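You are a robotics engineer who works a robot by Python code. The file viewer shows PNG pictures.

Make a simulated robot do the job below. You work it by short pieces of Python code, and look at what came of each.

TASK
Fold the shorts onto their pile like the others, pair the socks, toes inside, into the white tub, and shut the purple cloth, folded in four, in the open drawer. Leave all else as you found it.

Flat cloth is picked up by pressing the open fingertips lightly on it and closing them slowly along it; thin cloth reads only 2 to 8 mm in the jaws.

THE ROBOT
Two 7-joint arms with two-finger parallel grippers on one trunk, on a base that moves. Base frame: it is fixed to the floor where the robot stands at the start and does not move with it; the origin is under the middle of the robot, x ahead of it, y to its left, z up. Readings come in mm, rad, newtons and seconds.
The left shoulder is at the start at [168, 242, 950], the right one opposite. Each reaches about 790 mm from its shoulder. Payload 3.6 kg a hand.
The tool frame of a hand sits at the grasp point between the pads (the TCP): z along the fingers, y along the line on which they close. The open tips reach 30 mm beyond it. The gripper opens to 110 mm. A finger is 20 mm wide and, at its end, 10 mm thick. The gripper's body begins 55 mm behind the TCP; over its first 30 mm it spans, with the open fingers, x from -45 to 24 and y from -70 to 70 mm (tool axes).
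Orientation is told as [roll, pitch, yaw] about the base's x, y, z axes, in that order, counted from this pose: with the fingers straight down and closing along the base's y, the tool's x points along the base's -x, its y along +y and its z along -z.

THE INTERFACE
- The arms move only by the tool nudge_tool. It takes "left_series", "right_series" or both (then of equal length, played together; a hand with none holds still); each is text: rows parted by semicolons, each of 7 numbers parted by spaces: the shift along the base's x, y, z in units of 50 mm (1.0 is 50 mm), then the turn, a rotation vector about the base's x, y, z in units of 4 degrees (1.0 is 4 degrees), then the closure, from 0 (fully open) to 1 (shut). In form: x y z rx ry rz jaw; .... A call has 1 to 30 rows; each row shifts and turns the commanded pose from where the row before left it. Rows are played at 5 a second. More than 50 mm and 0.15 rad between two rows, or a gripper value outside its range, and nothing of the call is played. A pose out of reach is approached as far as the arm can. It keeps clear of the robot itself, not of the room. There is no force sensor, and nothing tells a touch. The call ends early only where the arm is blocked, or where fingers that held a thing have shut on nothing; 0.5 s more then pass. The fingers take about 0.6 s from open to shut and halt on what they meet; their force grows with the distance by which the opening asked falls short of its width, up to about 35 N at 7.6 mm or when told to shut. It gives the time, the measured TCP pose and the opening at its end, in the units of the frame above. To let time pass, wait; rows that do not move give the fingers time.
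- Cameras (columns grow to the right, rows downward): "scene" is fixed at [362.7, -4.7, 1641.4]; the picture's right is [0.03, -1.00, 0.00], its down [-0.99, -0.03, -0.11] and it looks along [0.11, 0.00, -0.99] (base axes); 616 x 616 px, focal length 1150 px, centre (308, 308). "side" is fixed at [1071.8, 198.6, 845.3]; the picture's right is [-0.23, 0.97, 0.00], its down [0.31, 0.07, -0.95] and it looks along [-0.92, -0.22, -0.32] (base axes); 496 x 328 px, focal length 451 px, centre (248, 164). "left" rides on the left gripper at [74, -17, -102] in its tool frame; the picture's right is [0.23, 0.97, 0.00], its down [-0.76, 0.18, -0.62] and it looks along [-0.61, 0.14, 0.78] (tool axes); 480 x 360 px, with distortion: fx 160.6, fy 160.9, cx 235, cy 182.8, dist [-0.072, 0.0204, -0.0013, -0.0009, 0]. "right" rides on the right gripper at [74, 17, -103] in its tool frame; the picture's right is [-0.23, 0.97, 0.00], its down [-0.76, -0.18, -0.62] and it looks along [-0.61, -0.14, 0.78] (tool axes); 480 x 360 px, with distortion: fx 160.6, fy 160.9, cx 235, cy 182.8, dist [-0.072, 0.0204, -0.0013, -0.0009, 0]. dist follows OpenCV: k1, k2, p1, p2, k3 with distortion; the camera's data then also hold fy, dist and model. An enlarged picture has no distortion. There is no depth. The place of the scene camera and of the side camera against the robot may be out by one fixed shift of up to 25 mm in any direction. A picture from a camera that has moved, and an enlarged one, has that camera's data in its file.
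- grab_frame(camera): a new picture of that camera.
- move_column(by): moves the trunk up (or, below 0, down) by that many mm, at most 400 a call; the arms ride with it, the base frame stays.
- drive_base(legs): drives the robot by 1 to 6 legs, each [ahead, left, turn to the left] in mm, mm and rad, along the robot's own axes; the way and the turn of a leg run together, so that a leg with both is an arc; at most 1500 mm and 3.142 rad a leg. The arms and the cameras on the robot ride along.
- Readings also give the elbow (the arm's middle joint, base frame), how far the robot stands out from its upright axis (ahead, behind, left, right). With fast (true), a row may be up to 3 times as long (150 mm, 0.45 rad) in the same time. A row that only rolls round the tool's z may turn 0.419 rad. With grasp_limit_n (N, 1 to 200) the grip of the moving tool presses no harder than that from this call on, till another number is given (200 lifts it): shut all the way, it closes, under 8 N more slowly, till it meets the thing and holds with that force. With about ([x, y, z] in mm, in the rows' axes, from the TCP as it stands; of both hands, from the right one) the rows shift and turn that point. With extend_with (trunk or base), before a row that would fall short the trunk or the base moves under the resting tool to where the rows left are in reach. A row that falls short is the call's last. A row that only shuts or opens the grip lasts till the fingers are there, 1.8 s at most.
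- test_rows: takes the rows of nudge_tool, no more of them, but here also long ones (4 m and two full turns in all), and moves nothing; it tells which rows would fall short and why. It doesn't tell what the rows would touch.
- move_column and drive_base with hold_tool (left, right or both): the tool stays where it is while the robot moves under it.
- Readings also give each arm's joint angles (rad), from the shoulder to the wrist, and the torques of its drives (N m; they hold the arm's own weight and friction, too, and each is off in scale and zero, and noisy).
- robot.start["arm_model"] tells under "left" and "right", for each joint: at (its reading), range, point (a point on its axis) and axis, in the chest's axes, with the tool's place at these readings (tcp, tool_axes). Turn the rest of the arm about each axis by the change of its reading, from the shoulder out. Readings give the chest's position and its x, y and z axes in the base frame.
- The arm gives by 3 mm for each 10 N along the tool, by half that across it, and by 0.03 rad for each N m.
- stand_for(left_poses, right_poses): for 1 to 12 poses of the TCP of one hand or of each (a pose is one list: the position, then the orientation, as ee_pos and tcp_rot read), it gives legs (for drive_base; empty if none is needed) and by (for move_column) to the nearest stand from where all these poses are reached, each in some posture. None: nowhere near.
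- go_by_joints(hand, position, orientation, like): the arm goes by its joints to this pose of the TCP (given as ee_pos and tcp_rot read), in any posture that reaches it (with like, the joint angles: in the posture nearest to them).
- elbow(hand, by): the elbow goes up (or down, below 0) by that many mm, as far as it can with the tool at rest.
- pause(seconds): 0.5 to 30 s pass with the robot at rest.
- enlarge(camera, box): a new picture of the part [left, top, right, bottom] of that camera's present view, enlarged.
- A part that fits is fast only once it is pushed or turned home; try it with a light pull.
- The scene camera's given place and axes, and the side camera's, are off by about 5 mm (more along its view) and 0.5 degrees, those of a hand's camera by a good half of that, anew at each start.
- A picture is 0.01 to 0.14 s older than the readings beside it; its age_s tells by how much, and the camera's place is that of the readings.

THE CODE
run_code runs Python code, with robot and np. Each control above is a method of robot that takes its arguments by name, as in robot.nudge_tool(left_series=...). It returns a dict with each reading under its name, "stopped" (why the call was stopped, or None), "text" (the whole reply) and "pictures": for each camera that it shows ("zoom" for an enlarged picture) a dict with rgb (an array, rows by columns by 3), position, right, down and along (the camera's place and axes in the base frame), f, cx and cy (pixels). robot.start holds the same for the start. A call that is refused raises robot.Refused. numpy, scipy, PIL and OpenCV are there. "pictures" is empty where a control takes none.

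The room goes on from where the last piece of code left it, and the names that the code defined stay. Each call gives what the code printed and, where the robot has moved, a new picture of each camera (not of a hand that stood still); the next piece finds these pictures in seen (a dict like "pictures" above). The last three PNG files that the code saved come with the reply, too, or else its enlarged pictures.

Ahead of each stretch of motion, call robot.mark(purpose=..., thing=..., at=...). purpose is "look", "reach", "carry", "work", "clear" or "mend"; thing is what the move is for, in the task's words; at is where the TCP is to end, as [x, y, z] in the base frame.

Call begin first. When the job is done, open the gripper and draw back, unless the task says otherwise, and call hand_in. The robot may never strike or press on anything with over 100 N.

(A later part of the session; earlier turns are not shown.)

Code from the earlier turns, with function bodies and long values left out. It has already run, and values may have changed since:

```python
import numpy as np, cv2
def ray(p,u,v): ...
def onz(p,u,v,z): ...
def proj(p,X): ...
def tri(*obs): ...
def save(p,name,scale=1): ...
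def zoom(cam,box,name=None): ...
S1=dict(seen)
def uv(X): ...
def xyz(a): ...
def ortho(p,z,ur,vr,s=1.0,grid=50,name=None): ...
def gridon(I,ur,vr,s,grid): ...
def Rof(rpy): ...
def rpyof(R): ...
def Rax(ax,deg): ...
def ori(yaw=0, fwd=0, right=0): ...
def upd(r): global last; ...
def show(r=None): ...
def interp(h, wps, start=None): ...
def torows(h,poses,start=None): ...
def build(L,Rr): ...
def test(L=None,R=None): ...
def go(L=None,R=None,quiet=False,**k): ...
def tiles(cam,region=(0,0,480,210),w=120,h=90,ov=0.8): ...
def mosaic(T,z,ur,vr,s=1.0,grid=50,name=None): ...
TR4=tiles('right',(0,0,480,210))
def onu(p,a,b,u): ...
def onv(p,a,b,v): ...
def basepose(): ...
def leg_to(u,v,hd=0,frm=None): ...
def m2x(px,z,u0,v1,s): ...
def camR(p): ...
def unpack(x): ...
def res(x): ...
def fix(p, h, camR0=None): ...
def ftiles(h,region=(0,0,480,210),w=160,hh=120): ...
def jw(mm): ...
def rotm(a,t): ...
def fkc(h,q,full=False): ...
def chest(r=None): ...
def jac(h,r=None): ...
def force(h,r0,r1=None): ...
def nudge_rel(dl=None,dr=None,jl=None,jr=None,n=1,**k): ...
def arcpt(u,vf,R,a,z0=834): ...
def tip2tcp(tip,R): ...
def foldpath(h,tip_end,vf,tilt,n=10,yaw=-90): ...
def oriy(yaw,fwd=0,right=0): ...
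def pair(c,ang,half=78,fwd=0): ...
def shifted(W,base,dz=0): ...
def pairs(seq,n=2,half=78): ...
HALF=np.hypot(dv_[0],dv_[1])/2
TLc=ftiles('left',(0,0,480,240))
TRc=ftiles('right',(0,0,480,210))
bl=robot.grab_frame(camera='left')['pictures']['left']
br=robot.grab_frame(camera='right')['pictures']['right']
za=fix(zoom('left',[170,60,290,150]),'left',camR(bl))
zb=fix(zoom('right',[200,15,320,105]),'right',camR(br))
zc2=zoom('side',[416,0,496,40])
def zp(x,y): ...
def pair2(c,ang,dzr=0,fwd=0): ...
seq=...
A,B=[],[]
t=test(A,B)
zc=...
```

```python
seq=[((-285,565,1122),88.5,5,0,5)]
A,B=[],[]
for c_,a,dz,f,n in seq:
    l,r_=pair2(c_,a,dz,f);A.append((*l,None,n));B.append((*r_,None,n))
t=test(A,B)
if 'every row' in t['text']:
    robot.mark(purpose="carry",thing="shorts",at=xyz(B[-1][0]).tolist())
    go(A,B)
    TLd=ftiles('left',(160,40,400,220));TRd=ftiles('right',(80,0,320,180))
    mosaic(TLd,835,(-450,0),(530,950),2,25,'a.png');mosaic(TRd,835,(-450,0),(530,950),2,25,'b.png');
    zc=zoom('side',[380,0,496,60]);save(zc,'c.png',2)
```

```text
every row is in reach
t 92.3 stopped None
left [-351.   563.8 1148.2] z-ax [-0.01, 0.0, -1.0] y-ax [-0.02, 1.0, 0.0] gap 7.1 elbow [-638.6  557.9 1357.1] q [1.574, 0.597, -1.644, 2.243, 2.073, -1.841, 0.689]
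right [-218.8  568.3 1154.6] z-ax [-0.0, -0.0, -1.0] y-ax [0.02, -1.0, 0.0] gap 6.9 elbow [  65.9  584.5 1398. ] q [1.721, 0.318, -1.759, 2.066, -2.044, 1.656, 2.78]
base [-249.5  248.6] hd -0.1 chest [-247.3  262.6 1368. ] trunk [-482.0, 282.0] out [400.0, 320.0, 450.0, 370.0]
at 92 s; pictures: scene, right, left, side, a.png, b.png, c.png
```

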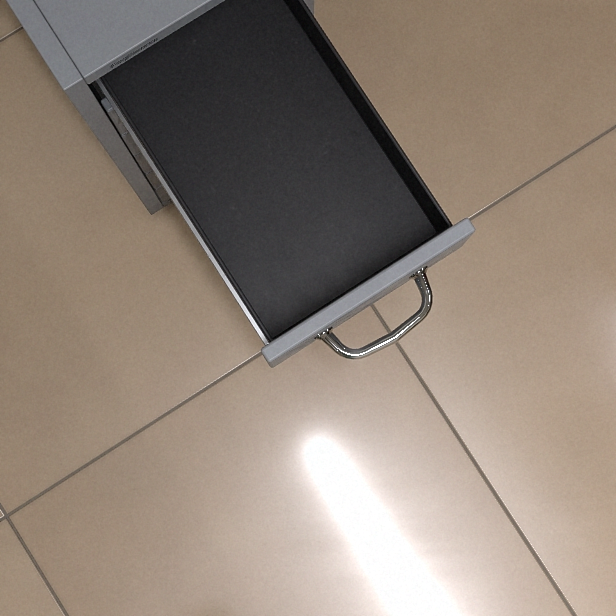

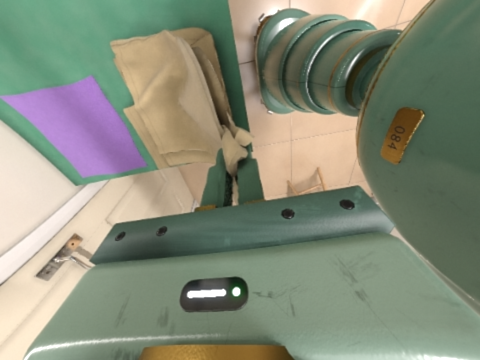

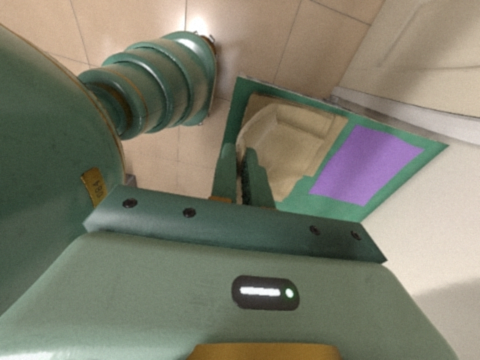

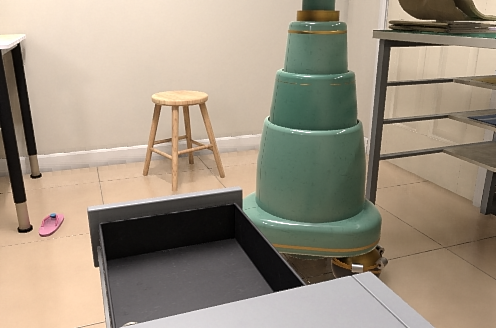

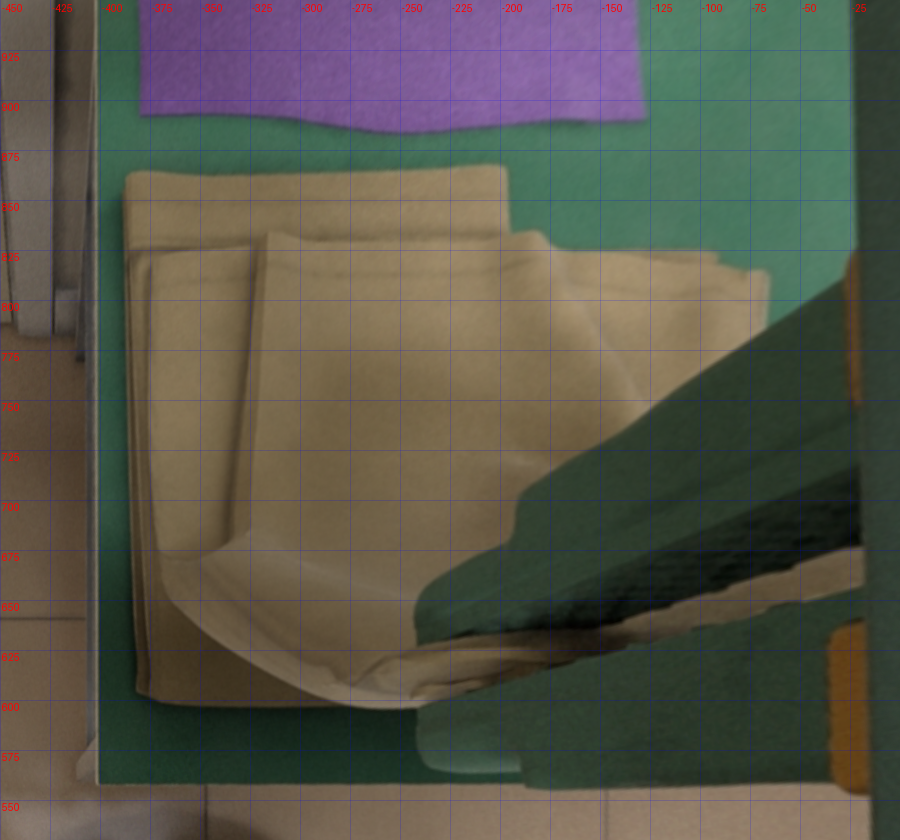

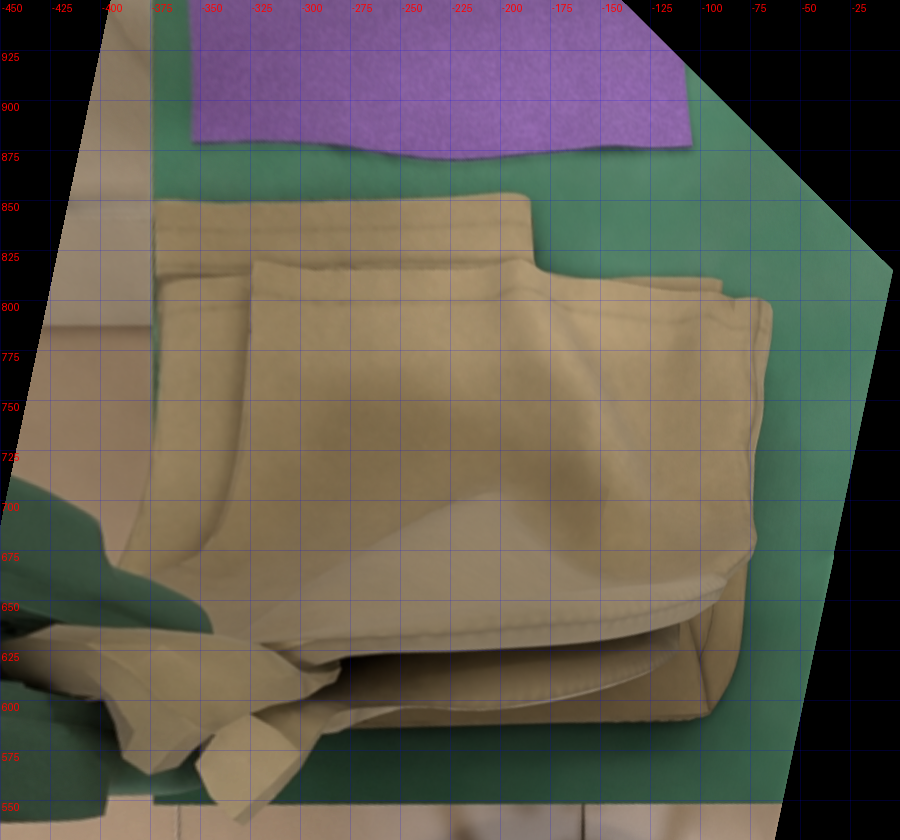

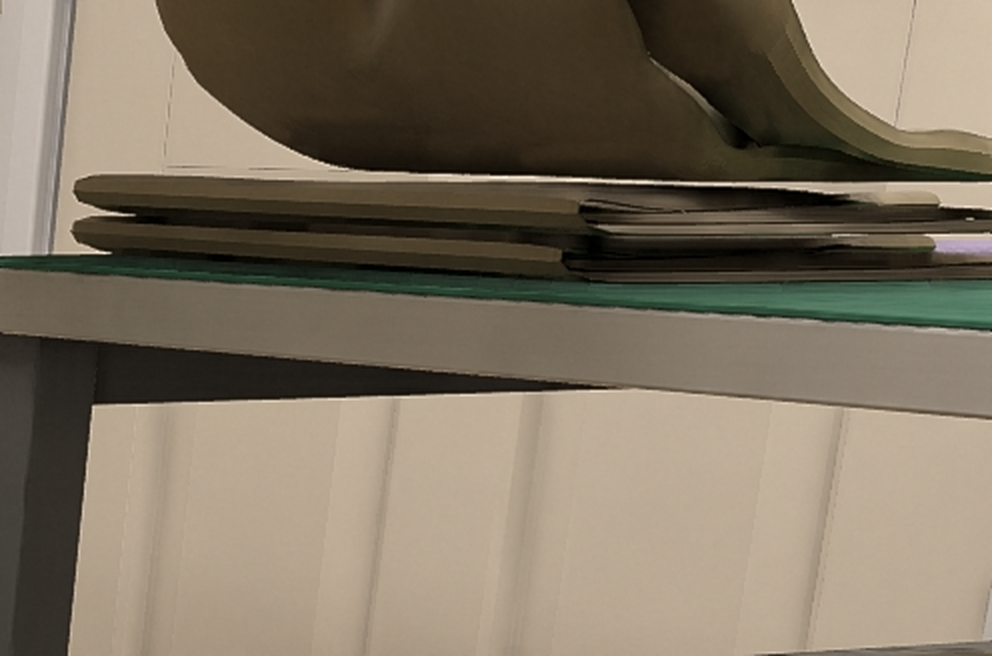

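```python
l,r_=pair2((-286,600,1066),88.5,4,0)
robot.mark(purpose="work",thing="shorts",at=xyz(r_[0]).tolist())
go([(*l,None,4)],[(*r_,None,4)],quiet=True)
upd(robot.move_column(by=-200,hold_tool='both'));show();print(last['text'][-100:])
A,B=[],[]
for s in np.linspace(0,1,13)[1:]:
    th=np.radians(92*(1-s)+7*s);rr=226*(1-s)+193*s
    l,r_=pair2((-286-4*s,608+rr*np.cos(th),840+rr*np.sin(th)),88.5,4*(1-s),-14*s);A.append((*l,None,1));B.append((*r_,None,1))
print(A[-1][0],B[-1][0]);test(A,B)
TLd=ftiles('left',(160,40,400,220));TRd=ftiles('right',(80,0,320,180))
mosaic(TRd,835,(-450,0),(530,950),2,25,'b.png');
zc=zoom('side',[380,0,496,60]);save(zc,'c.png',2)
```

```text
t 97.4 stopped None
left [-352.6  598.  1094.6] z-ax [0.01, 0.01, -1.0] y-ax [-0.03, 1.0, 0.0] gap 7.1 elbow [-642.5  585.8 1258.9] q [2.077, 0.609, -1.489, 2.211, 2.602, -1.972, 0.737]
right [-221.   600.4 1099.1] z-ax [0.01, 0.01, -1.0] y-ax [0.03, -1.0, -0.01] gap 6.9 elbow [  67.   609.2 1281.1] q [2.119, 0.321, -1.524, 2.021, -1.792, 1.909, 2.63]
base [-249.5  248.6] hd -0.1 chest [-247.1  309.  1168.6] trunk [-282.0, 482.0] out [430.0, 320.0, 460.0, 370.0]
.6]
chest axes: [[-0.5525, 0.8171, -0.1644], [-0.8284, -0.5602, -0.0001], [-0.0922, 0.1361, 0.9864]]
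[-355.7  805.1  892.6] [-224.3  808.5  892.6]
every row is in reach
at 98 s; pictures: scene, right, left, side, b.png, c.png
```

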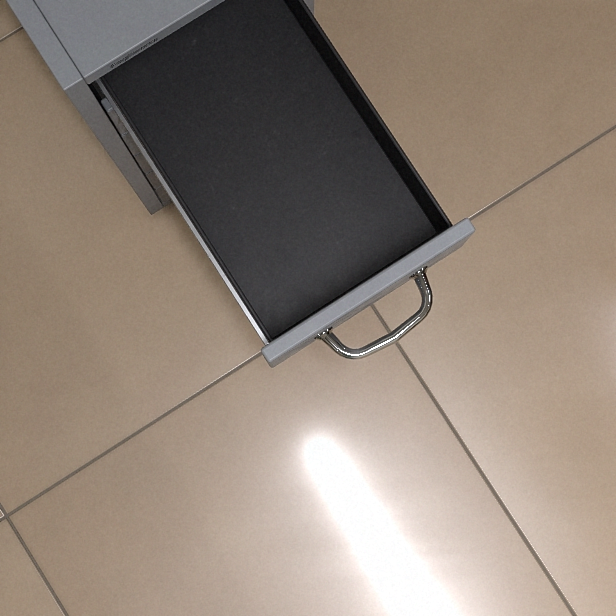

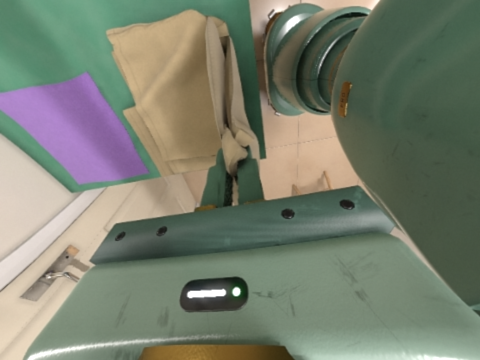

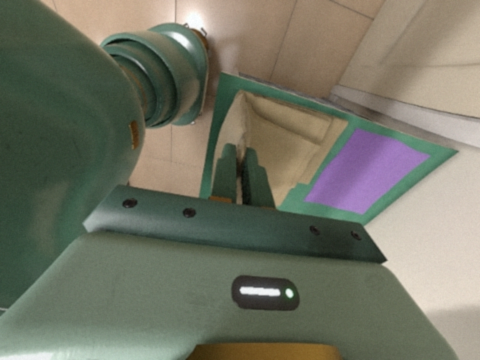

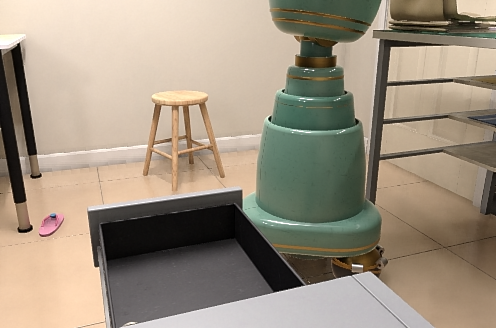

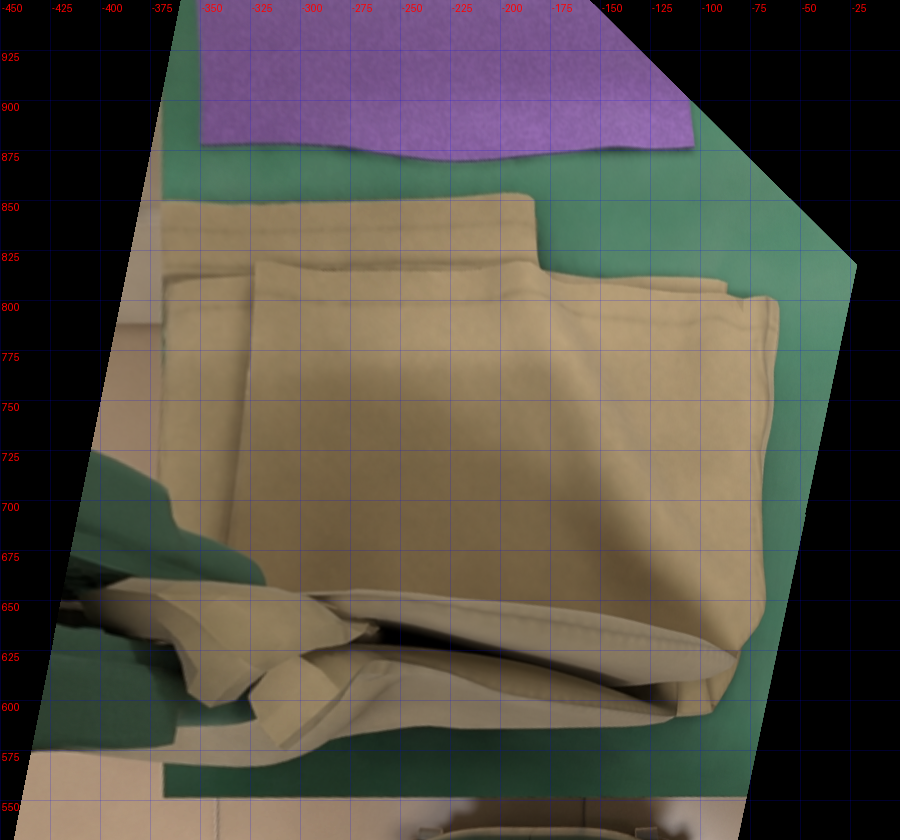

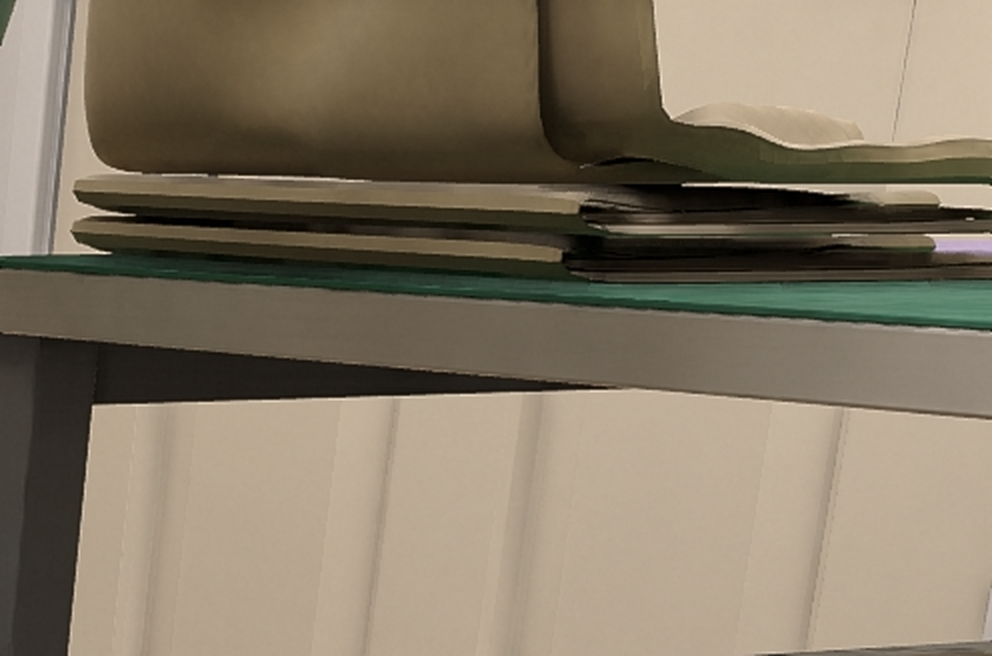

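```python
robot.mark(purpose="work",thing="shorts",at=xyz(B[-1][0]).tolist())
go(A,B)
za=zoom('left',[60,20,380,260]);zb=zoom('right',[100,20,420,260]);save(za,'a.png',2);save(zb,'b.png',2)
zc=zoom('side',[380,0,496,60]);save(zc,'c.png',2)
```

```text
t 101.0 stopped None
left [-355.   804.7  892.3] z-ax [-0.01, -0.24, -0.97] y-ax [-0.02, 0.97, -0.24] gap 7.1 elbow [-542.3  631.4 1103. ] q [1.522, 0.269, -1.482, 1.079, 2.241, -2.059, -0.04]
right [-223.6  808.6  892.4] z-ax [-0.0, -0.24, -0.97] y-ax [0.03, -0.97, 0.24] gap 6.9 elbow [ -42.   637.6 1141. ] q [1.682, -0.033, -1.862, 0.78, -1.792, 1.817, 1.744]
base [-249.5  248.6] hd -0.1 chest [-247.   309.  1168.6] trunk [-282.0, 482.0] out [660.0, 320.0, 360.0, 300.0]
at 101 s; pictures: scene, right, left, side, a.png, b.png, c.png
```

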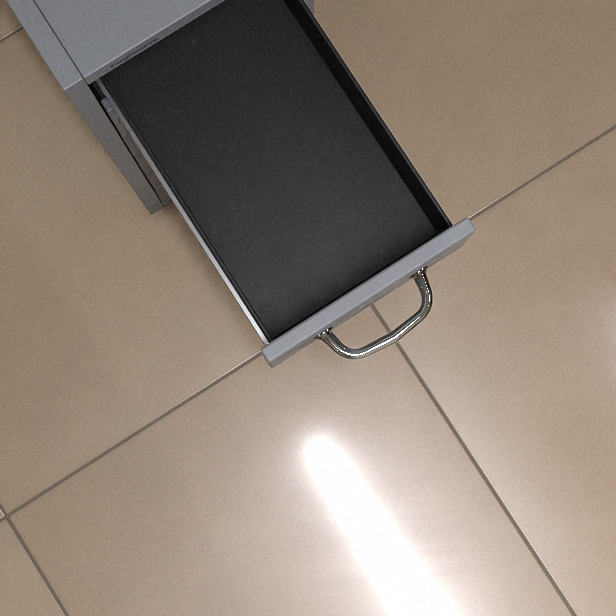

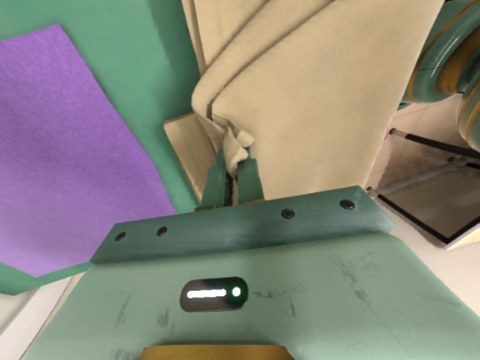

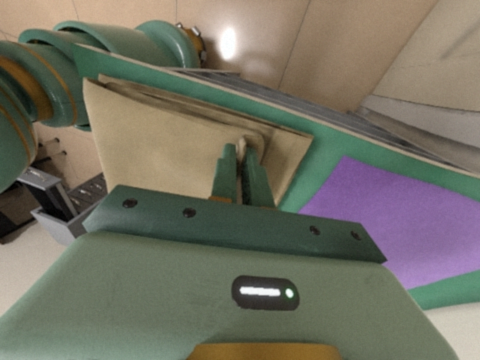

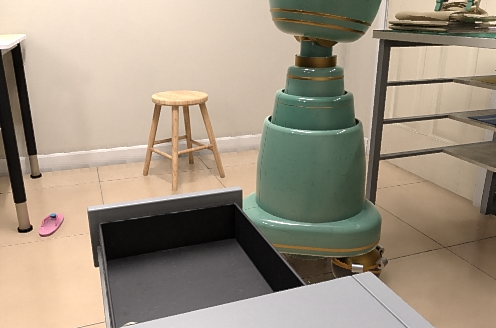

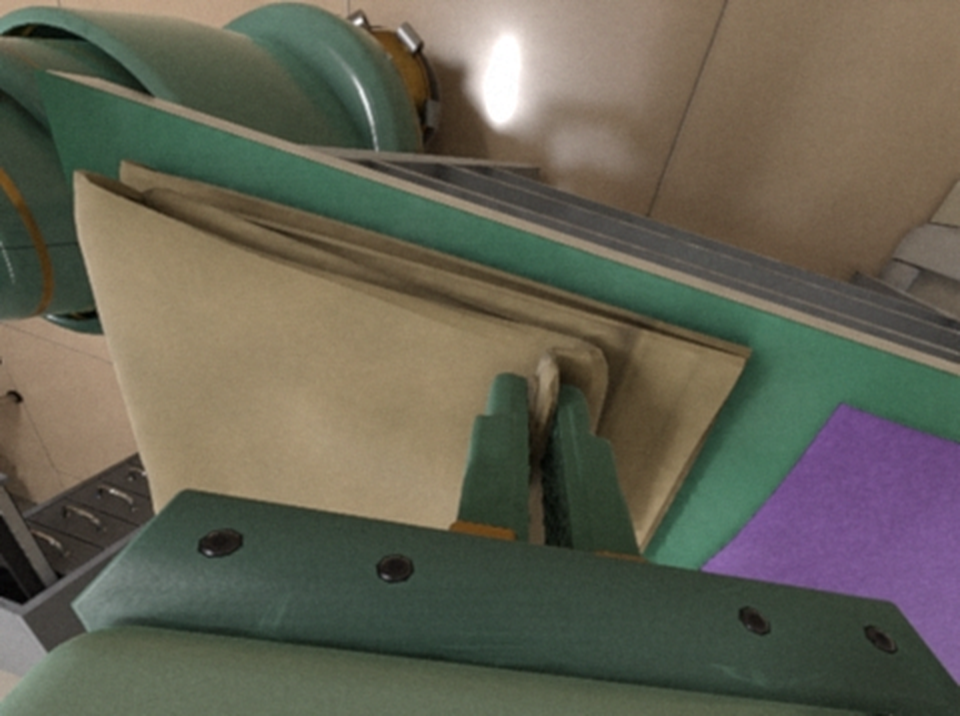

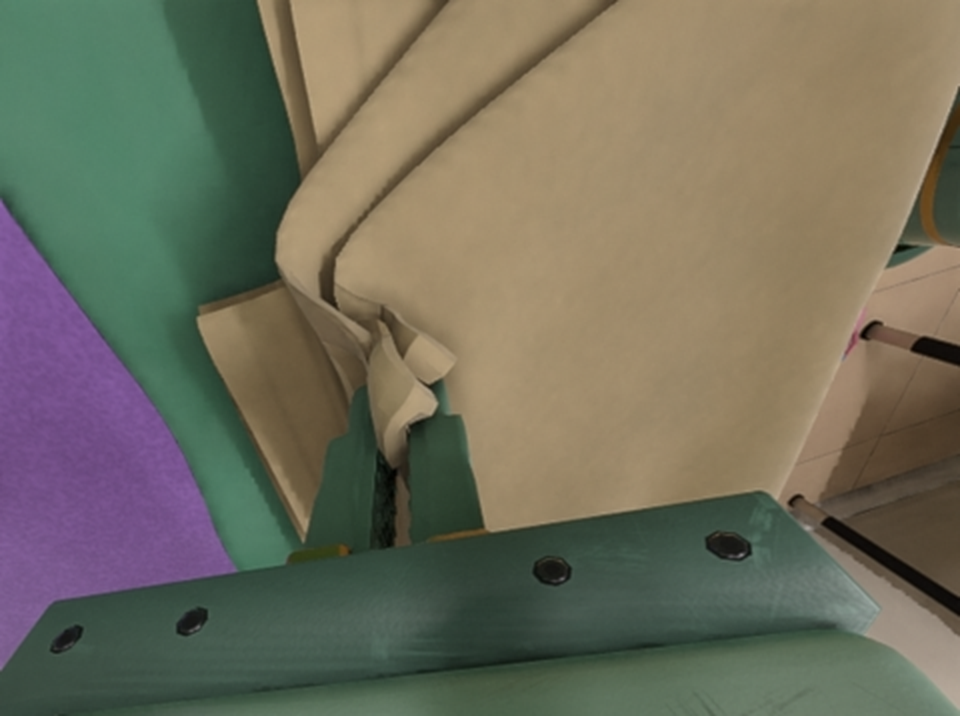

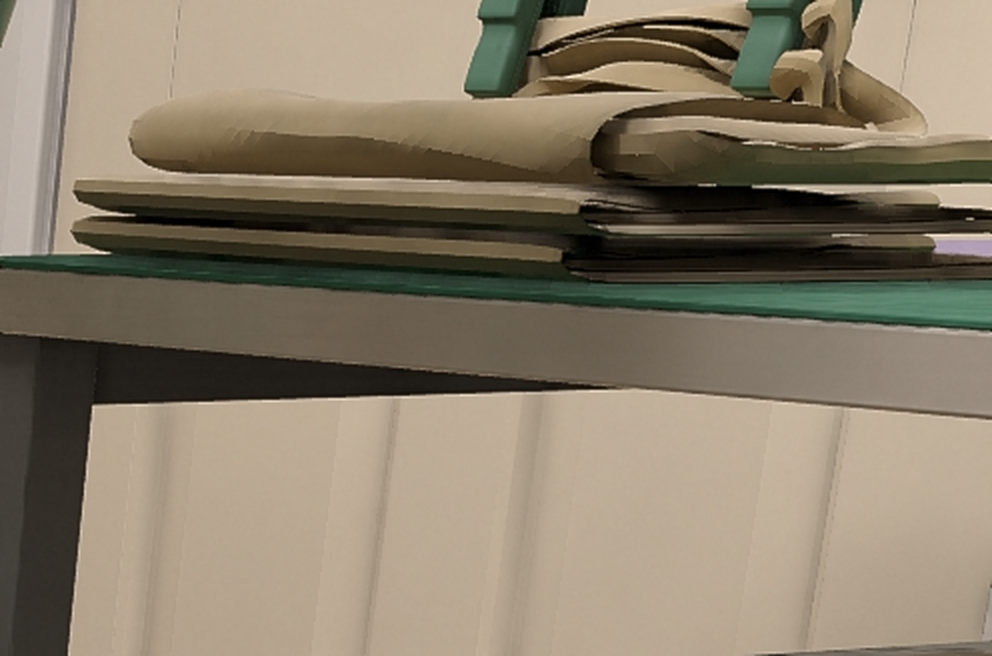

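```python
A,B=[],[]
for c_,f,j,n in [((-290,828,863),-5,jw(60),5),((-291,895,860),8,None,7)]:
    l,r_=pair2(c_,88.5,0,f);A.append((*l,j,n));B.append((*r_,j,n))
t=test(A,B)
if 'every row' in t['text']:
    robot.mark(purpose="clear",thing="shorts",at=xyz(B[-1][0]).tolist())
    go(A,B)
    za=zoom('left',[20,20,340,260]);zb=zoom('right',[140,20,460,260]);save(za,'a.png',2);save(zb,'b.png',2)
    zc=zoom('side',[380,0,496,60]);save(zc,'c.png',2)
```

```text
every row is in reach
t 104.4 stopped None
left [-357.5  890.2  888.4] z-ax [0.01, 0.14, -0.99] y-ax [-0.02, 0.99, 0.14] gap 60.2 elbow [-531.1  632.4 1096.1] q [1.494, 0.232, -1.401, 0.981, 1.747, -1.716, -0.276]
right [-225.9  892.9  888.6] z-ax [0.0, 0.14, -0.99] y-ax [0.02, -0.99, -0.14] gap 59.8 elbow [ -63.   633.7 1135.1] q [1.66, -0.099, -1.845, 0.63, -1.927, 1.485, 1.859]
base [-249.5  248.6] hd -0.1 chest [-247.   309.4 1168.5] trunk [-282.0, 482.0] out [690.0, 320.0, 360.0, 300.0]
at 104 s; pictures: scene, right, left, side, a.png, b.png, c.png
```

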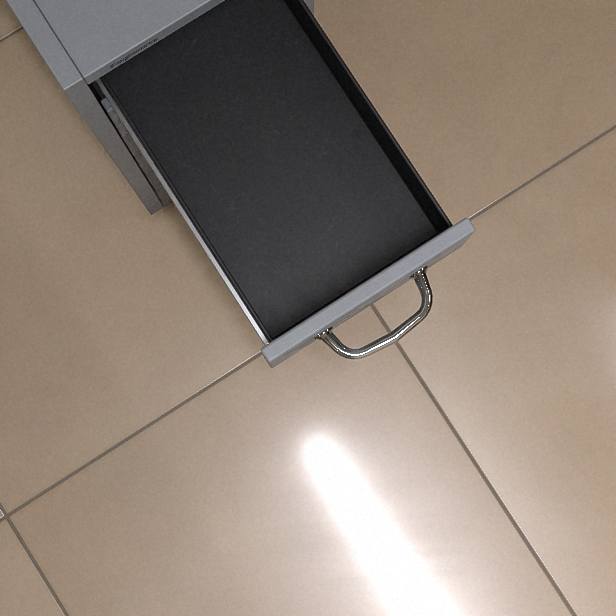

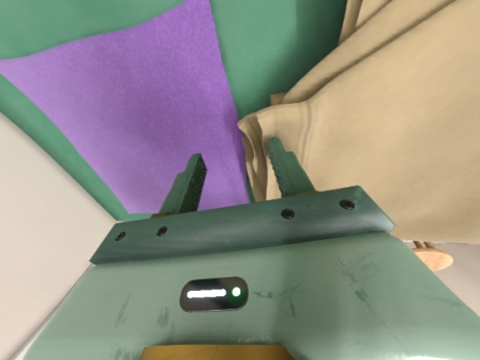

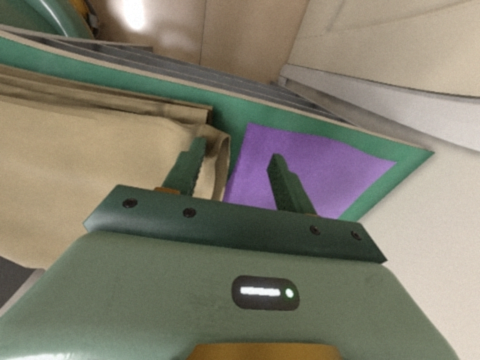

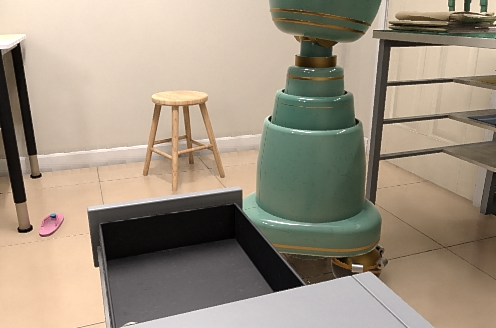

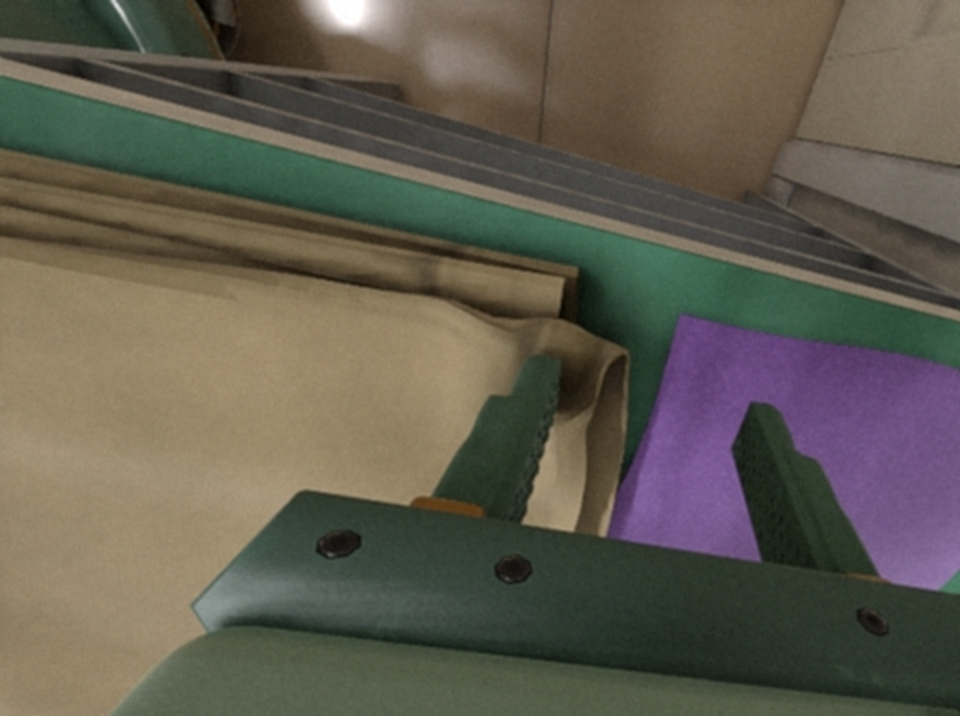

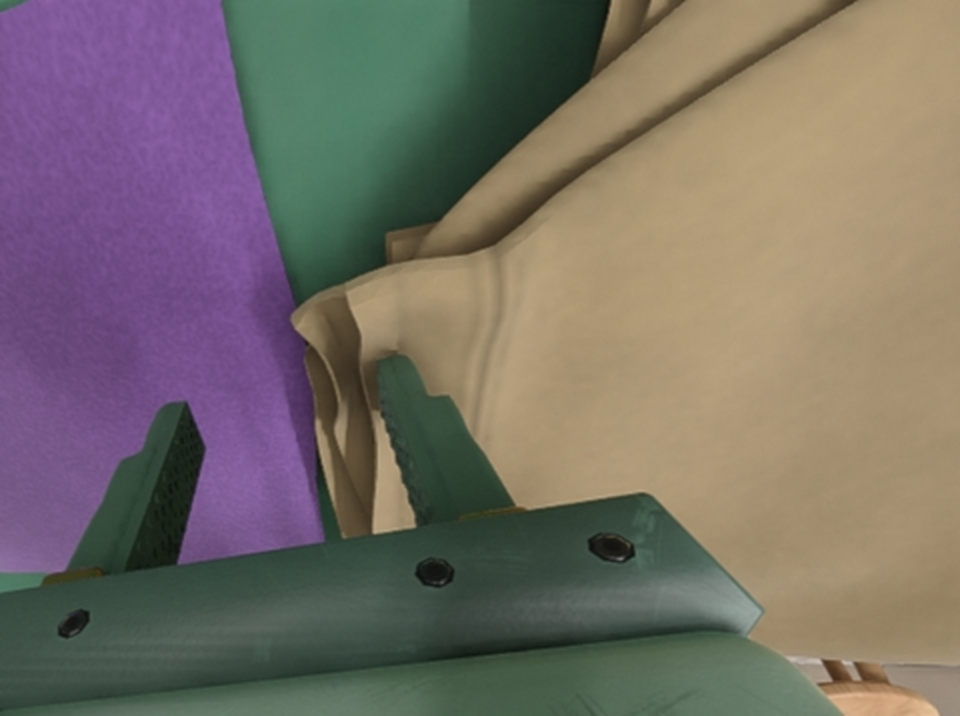

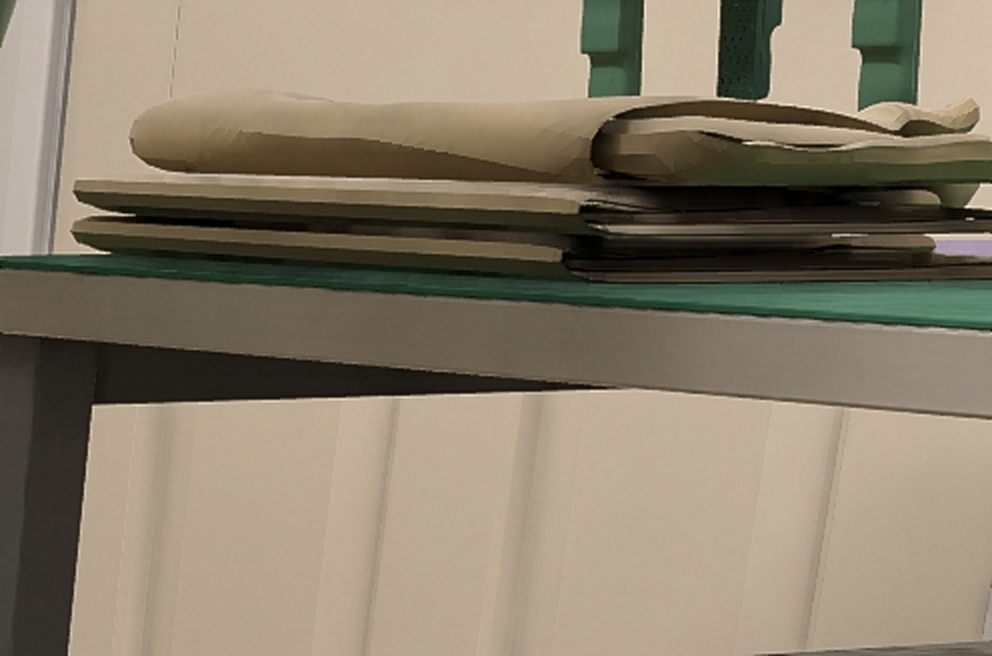

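```python
L=[((-358,885,950),None,None,2),((-400,740,1050),ori(-80,0),None,6)]
Rr=[((-224,888,950),None,None,2),((-140,740,1050),ori(-250,0),None,6)]
t=test(L,Rr)
if 'every row' in t['text']:
    robot.mark(purpose="clear",thing="shorts",at=xyz((-140,740,1050)).tolist())
    go(L,Rr)
    TLe=ftiles('left',(0,0,480,220));TRe=ftiles('right',(0,0,480,220))
    mosaic(TLe,845,(-450,0),(530,1000),2,25,'a.png');mosaic(TRe,845,(-450,0),(530,1000),2,25,'b.png');
    zc=zoom('side',[380,0,496,60]);save(zc,'c.png',2)
```

```text
every row is in reach
t 106.6 stopped None
left [-399.6  740.  1050.3] z-ax [-0.01, 0.0, -1.0] y-ax [-0.18, 0.98, 0.0] gap 60.2 elbow [-647.3  596.5 1204. ] q [1.873, 0.628, -1.511, 1.77, 2.412, -2.087, 0.469]
right [-140.1  740.1 1050.3] z-ax [0.0, 0.0, -1.0] y-ax [0.35, -0.94, 0.0] gap 59.8 elbow [ 113.5  601.5 1258.9] q [2.087, 0.478, -1.794, 1.702, -1.822, 1.78, 1.836]
base [-249.5  248.6] hd -0.1 chest [-247.1  309.7 1168.4] trunk [-282.0, 482.0] out [560.0, 320.0, 460.0, 430.0]
at 107 s; pictures: scene, right, left, side, a.png, b.png, c.png
```

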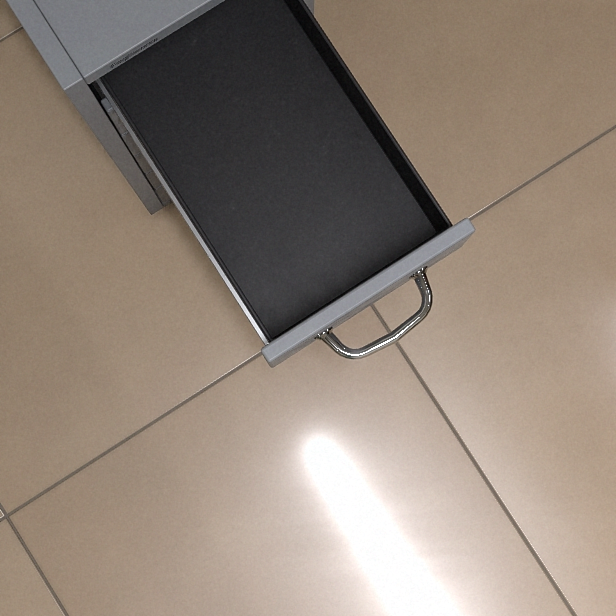

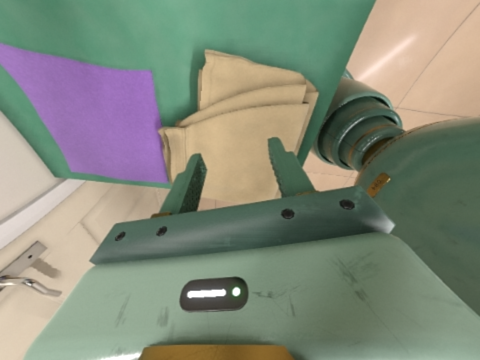

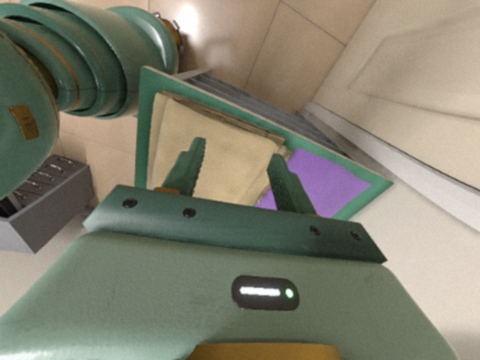

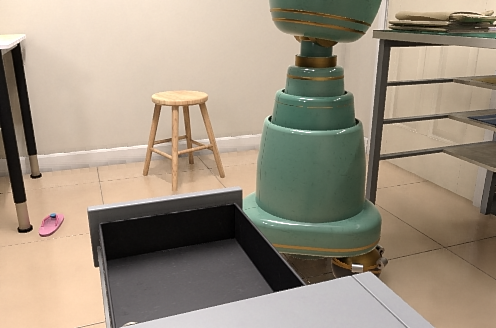

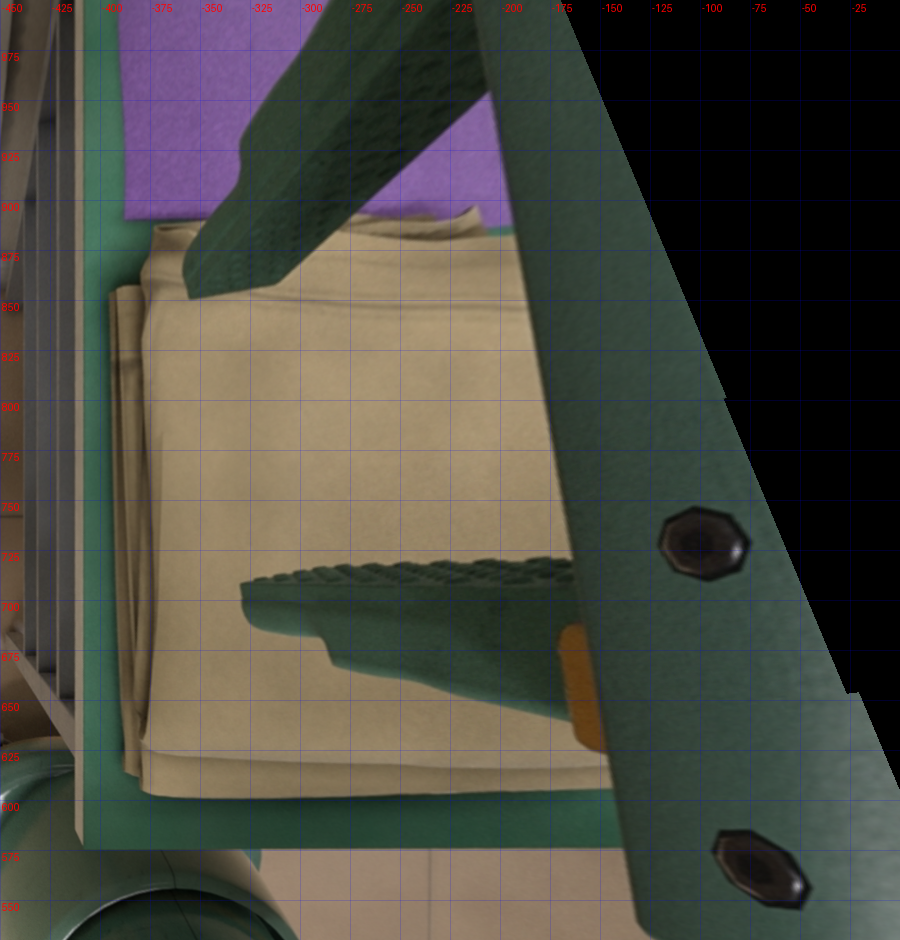

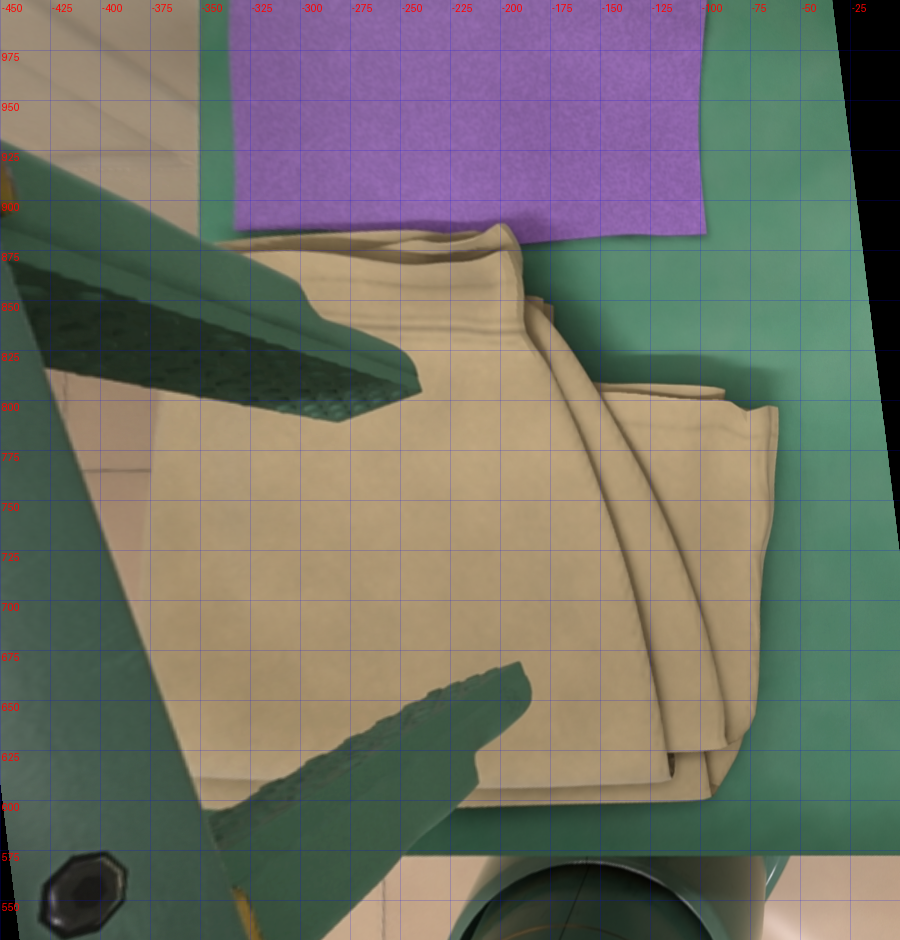

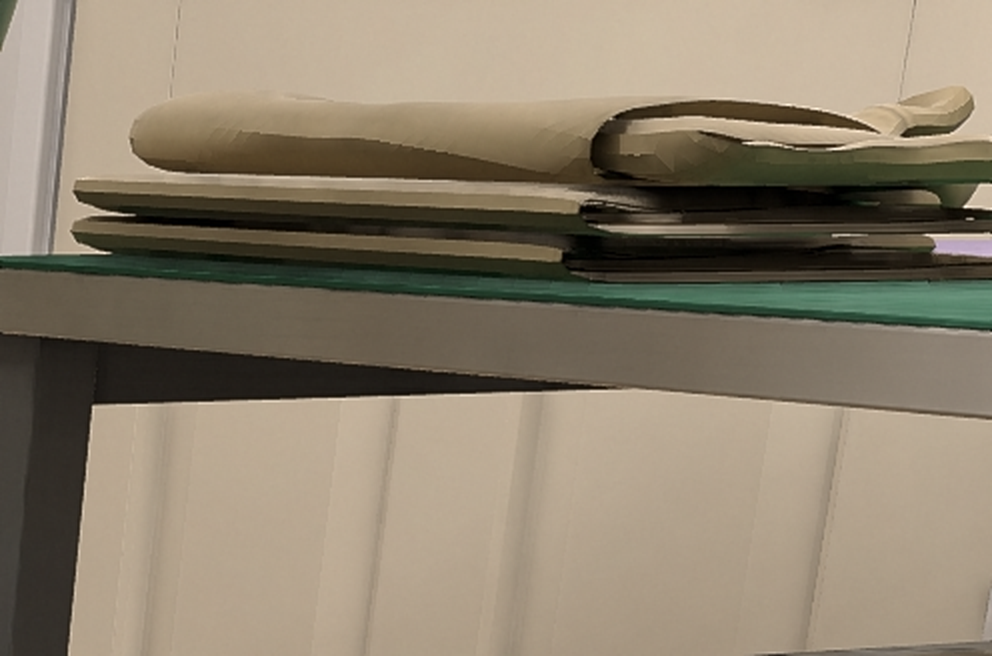

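```python
for px,z in (((300,553),190),((175,556),90),((415,563),90),((482,605),90),((102,600),90)):
    print(px,onz(S1['scene'],*px,z))
mosaic(TLc,803,(450,1300),(520,1260),1.3,50,'a.png');mosaic(TRc,803,(450,1300),(520,1260),1.3,50,'b.png');
print(uv(TLc[0]['position']),uv(TRc[0]['position']),uv(TR4[0]['position']))
```

```text
(300, 553) [215.6   0.9 190. ]
(175, 556) [196.6 166.9  90. ]
(415, 563) [ 197.1 -151.5   90. ]
(482, 605) [ 145.3 -241.    90. ]
(102, 600) [136.7 260.8  90. ]
[ 308.3  590.1 1416.6] [ 323.9  868.4 1415.7] [ 262.   511.7 1298.4]
at 107 s; pictures: a.png, b.png
```

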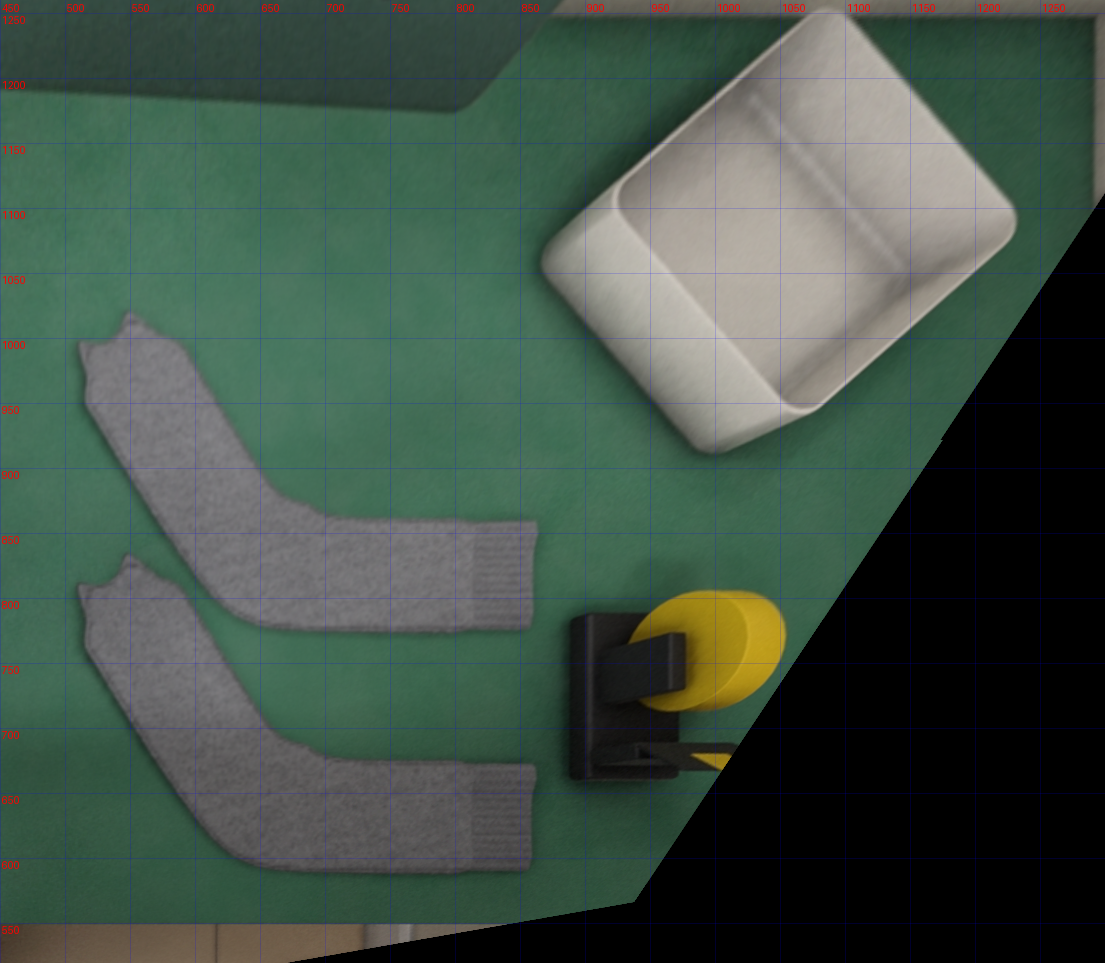

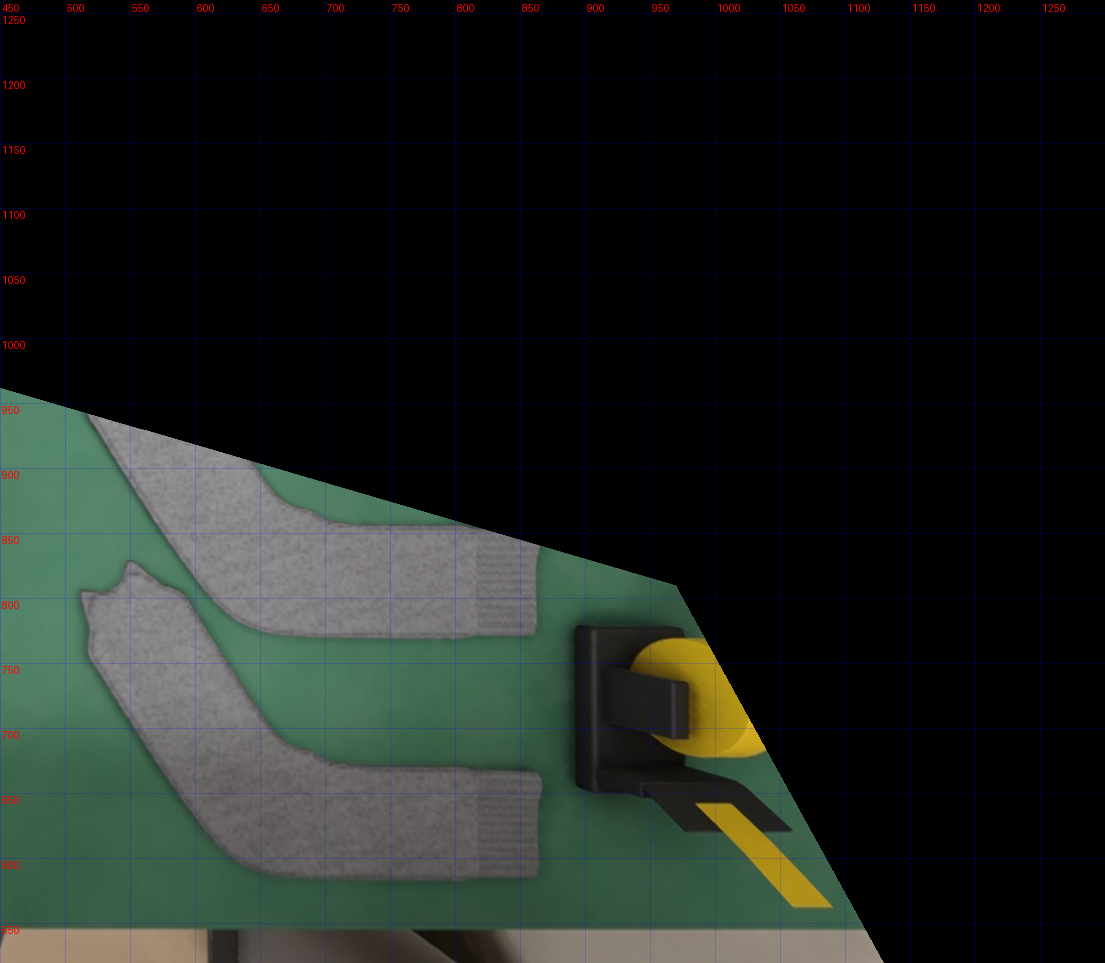

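```python
robot.mark(purpose="reach",thing="socks",at=xyz((750,790,992)).tolist())
upd(robot.drive_base(legs=[leg_to(640,298,0)]));print(last['text'][-60:])
upd(robot.move_column(by=-58));show()
TLf=ftiles('left',(0,0,480,220));TRf=ftiles('right',(0,0,480,220))
mosaic(TLf,805,(450,1000),(520,1100),1.7,25,'a.png');mosaic(TRf,805,(450,1000),(520,1100),1.7,25,'b.png');
```

```text
644], [-0.827, -0.5622, -0.0005], [-0.0929, 0.1357, 0.9864]]
t 113.0 stopped None
left [505.2 787.1 993.8] z-ax [-0.01, 0.0, -1.0] y-ax [-0.18, 0.98, 0.0] gap 60.2 elbow [ 249.9  653.9 1176. ] q [2.063, 0.66, -1.669, 1.861, 2.412, -1.927, 0.422]
right [765.2 787.4 993.4] z-ax [-0.0, 0.0, -1.0] y-ax [0.35, -0.94, -0.0] gap 59.8 elbow [1031.4  672.8 1179. ] q [2.054, 0.522, -1.66, 1.796, -1.951, 1.895, 1.869]
base [658.8 296.5] hd -0.3 chest [ 658.9  377.8 1112.8] trunk [-224.0, 539.0] out [550.0, 320.0, 470.0, 440.0]
at 113 s; pictures: scene, right, left, side, a.png, b.png
```

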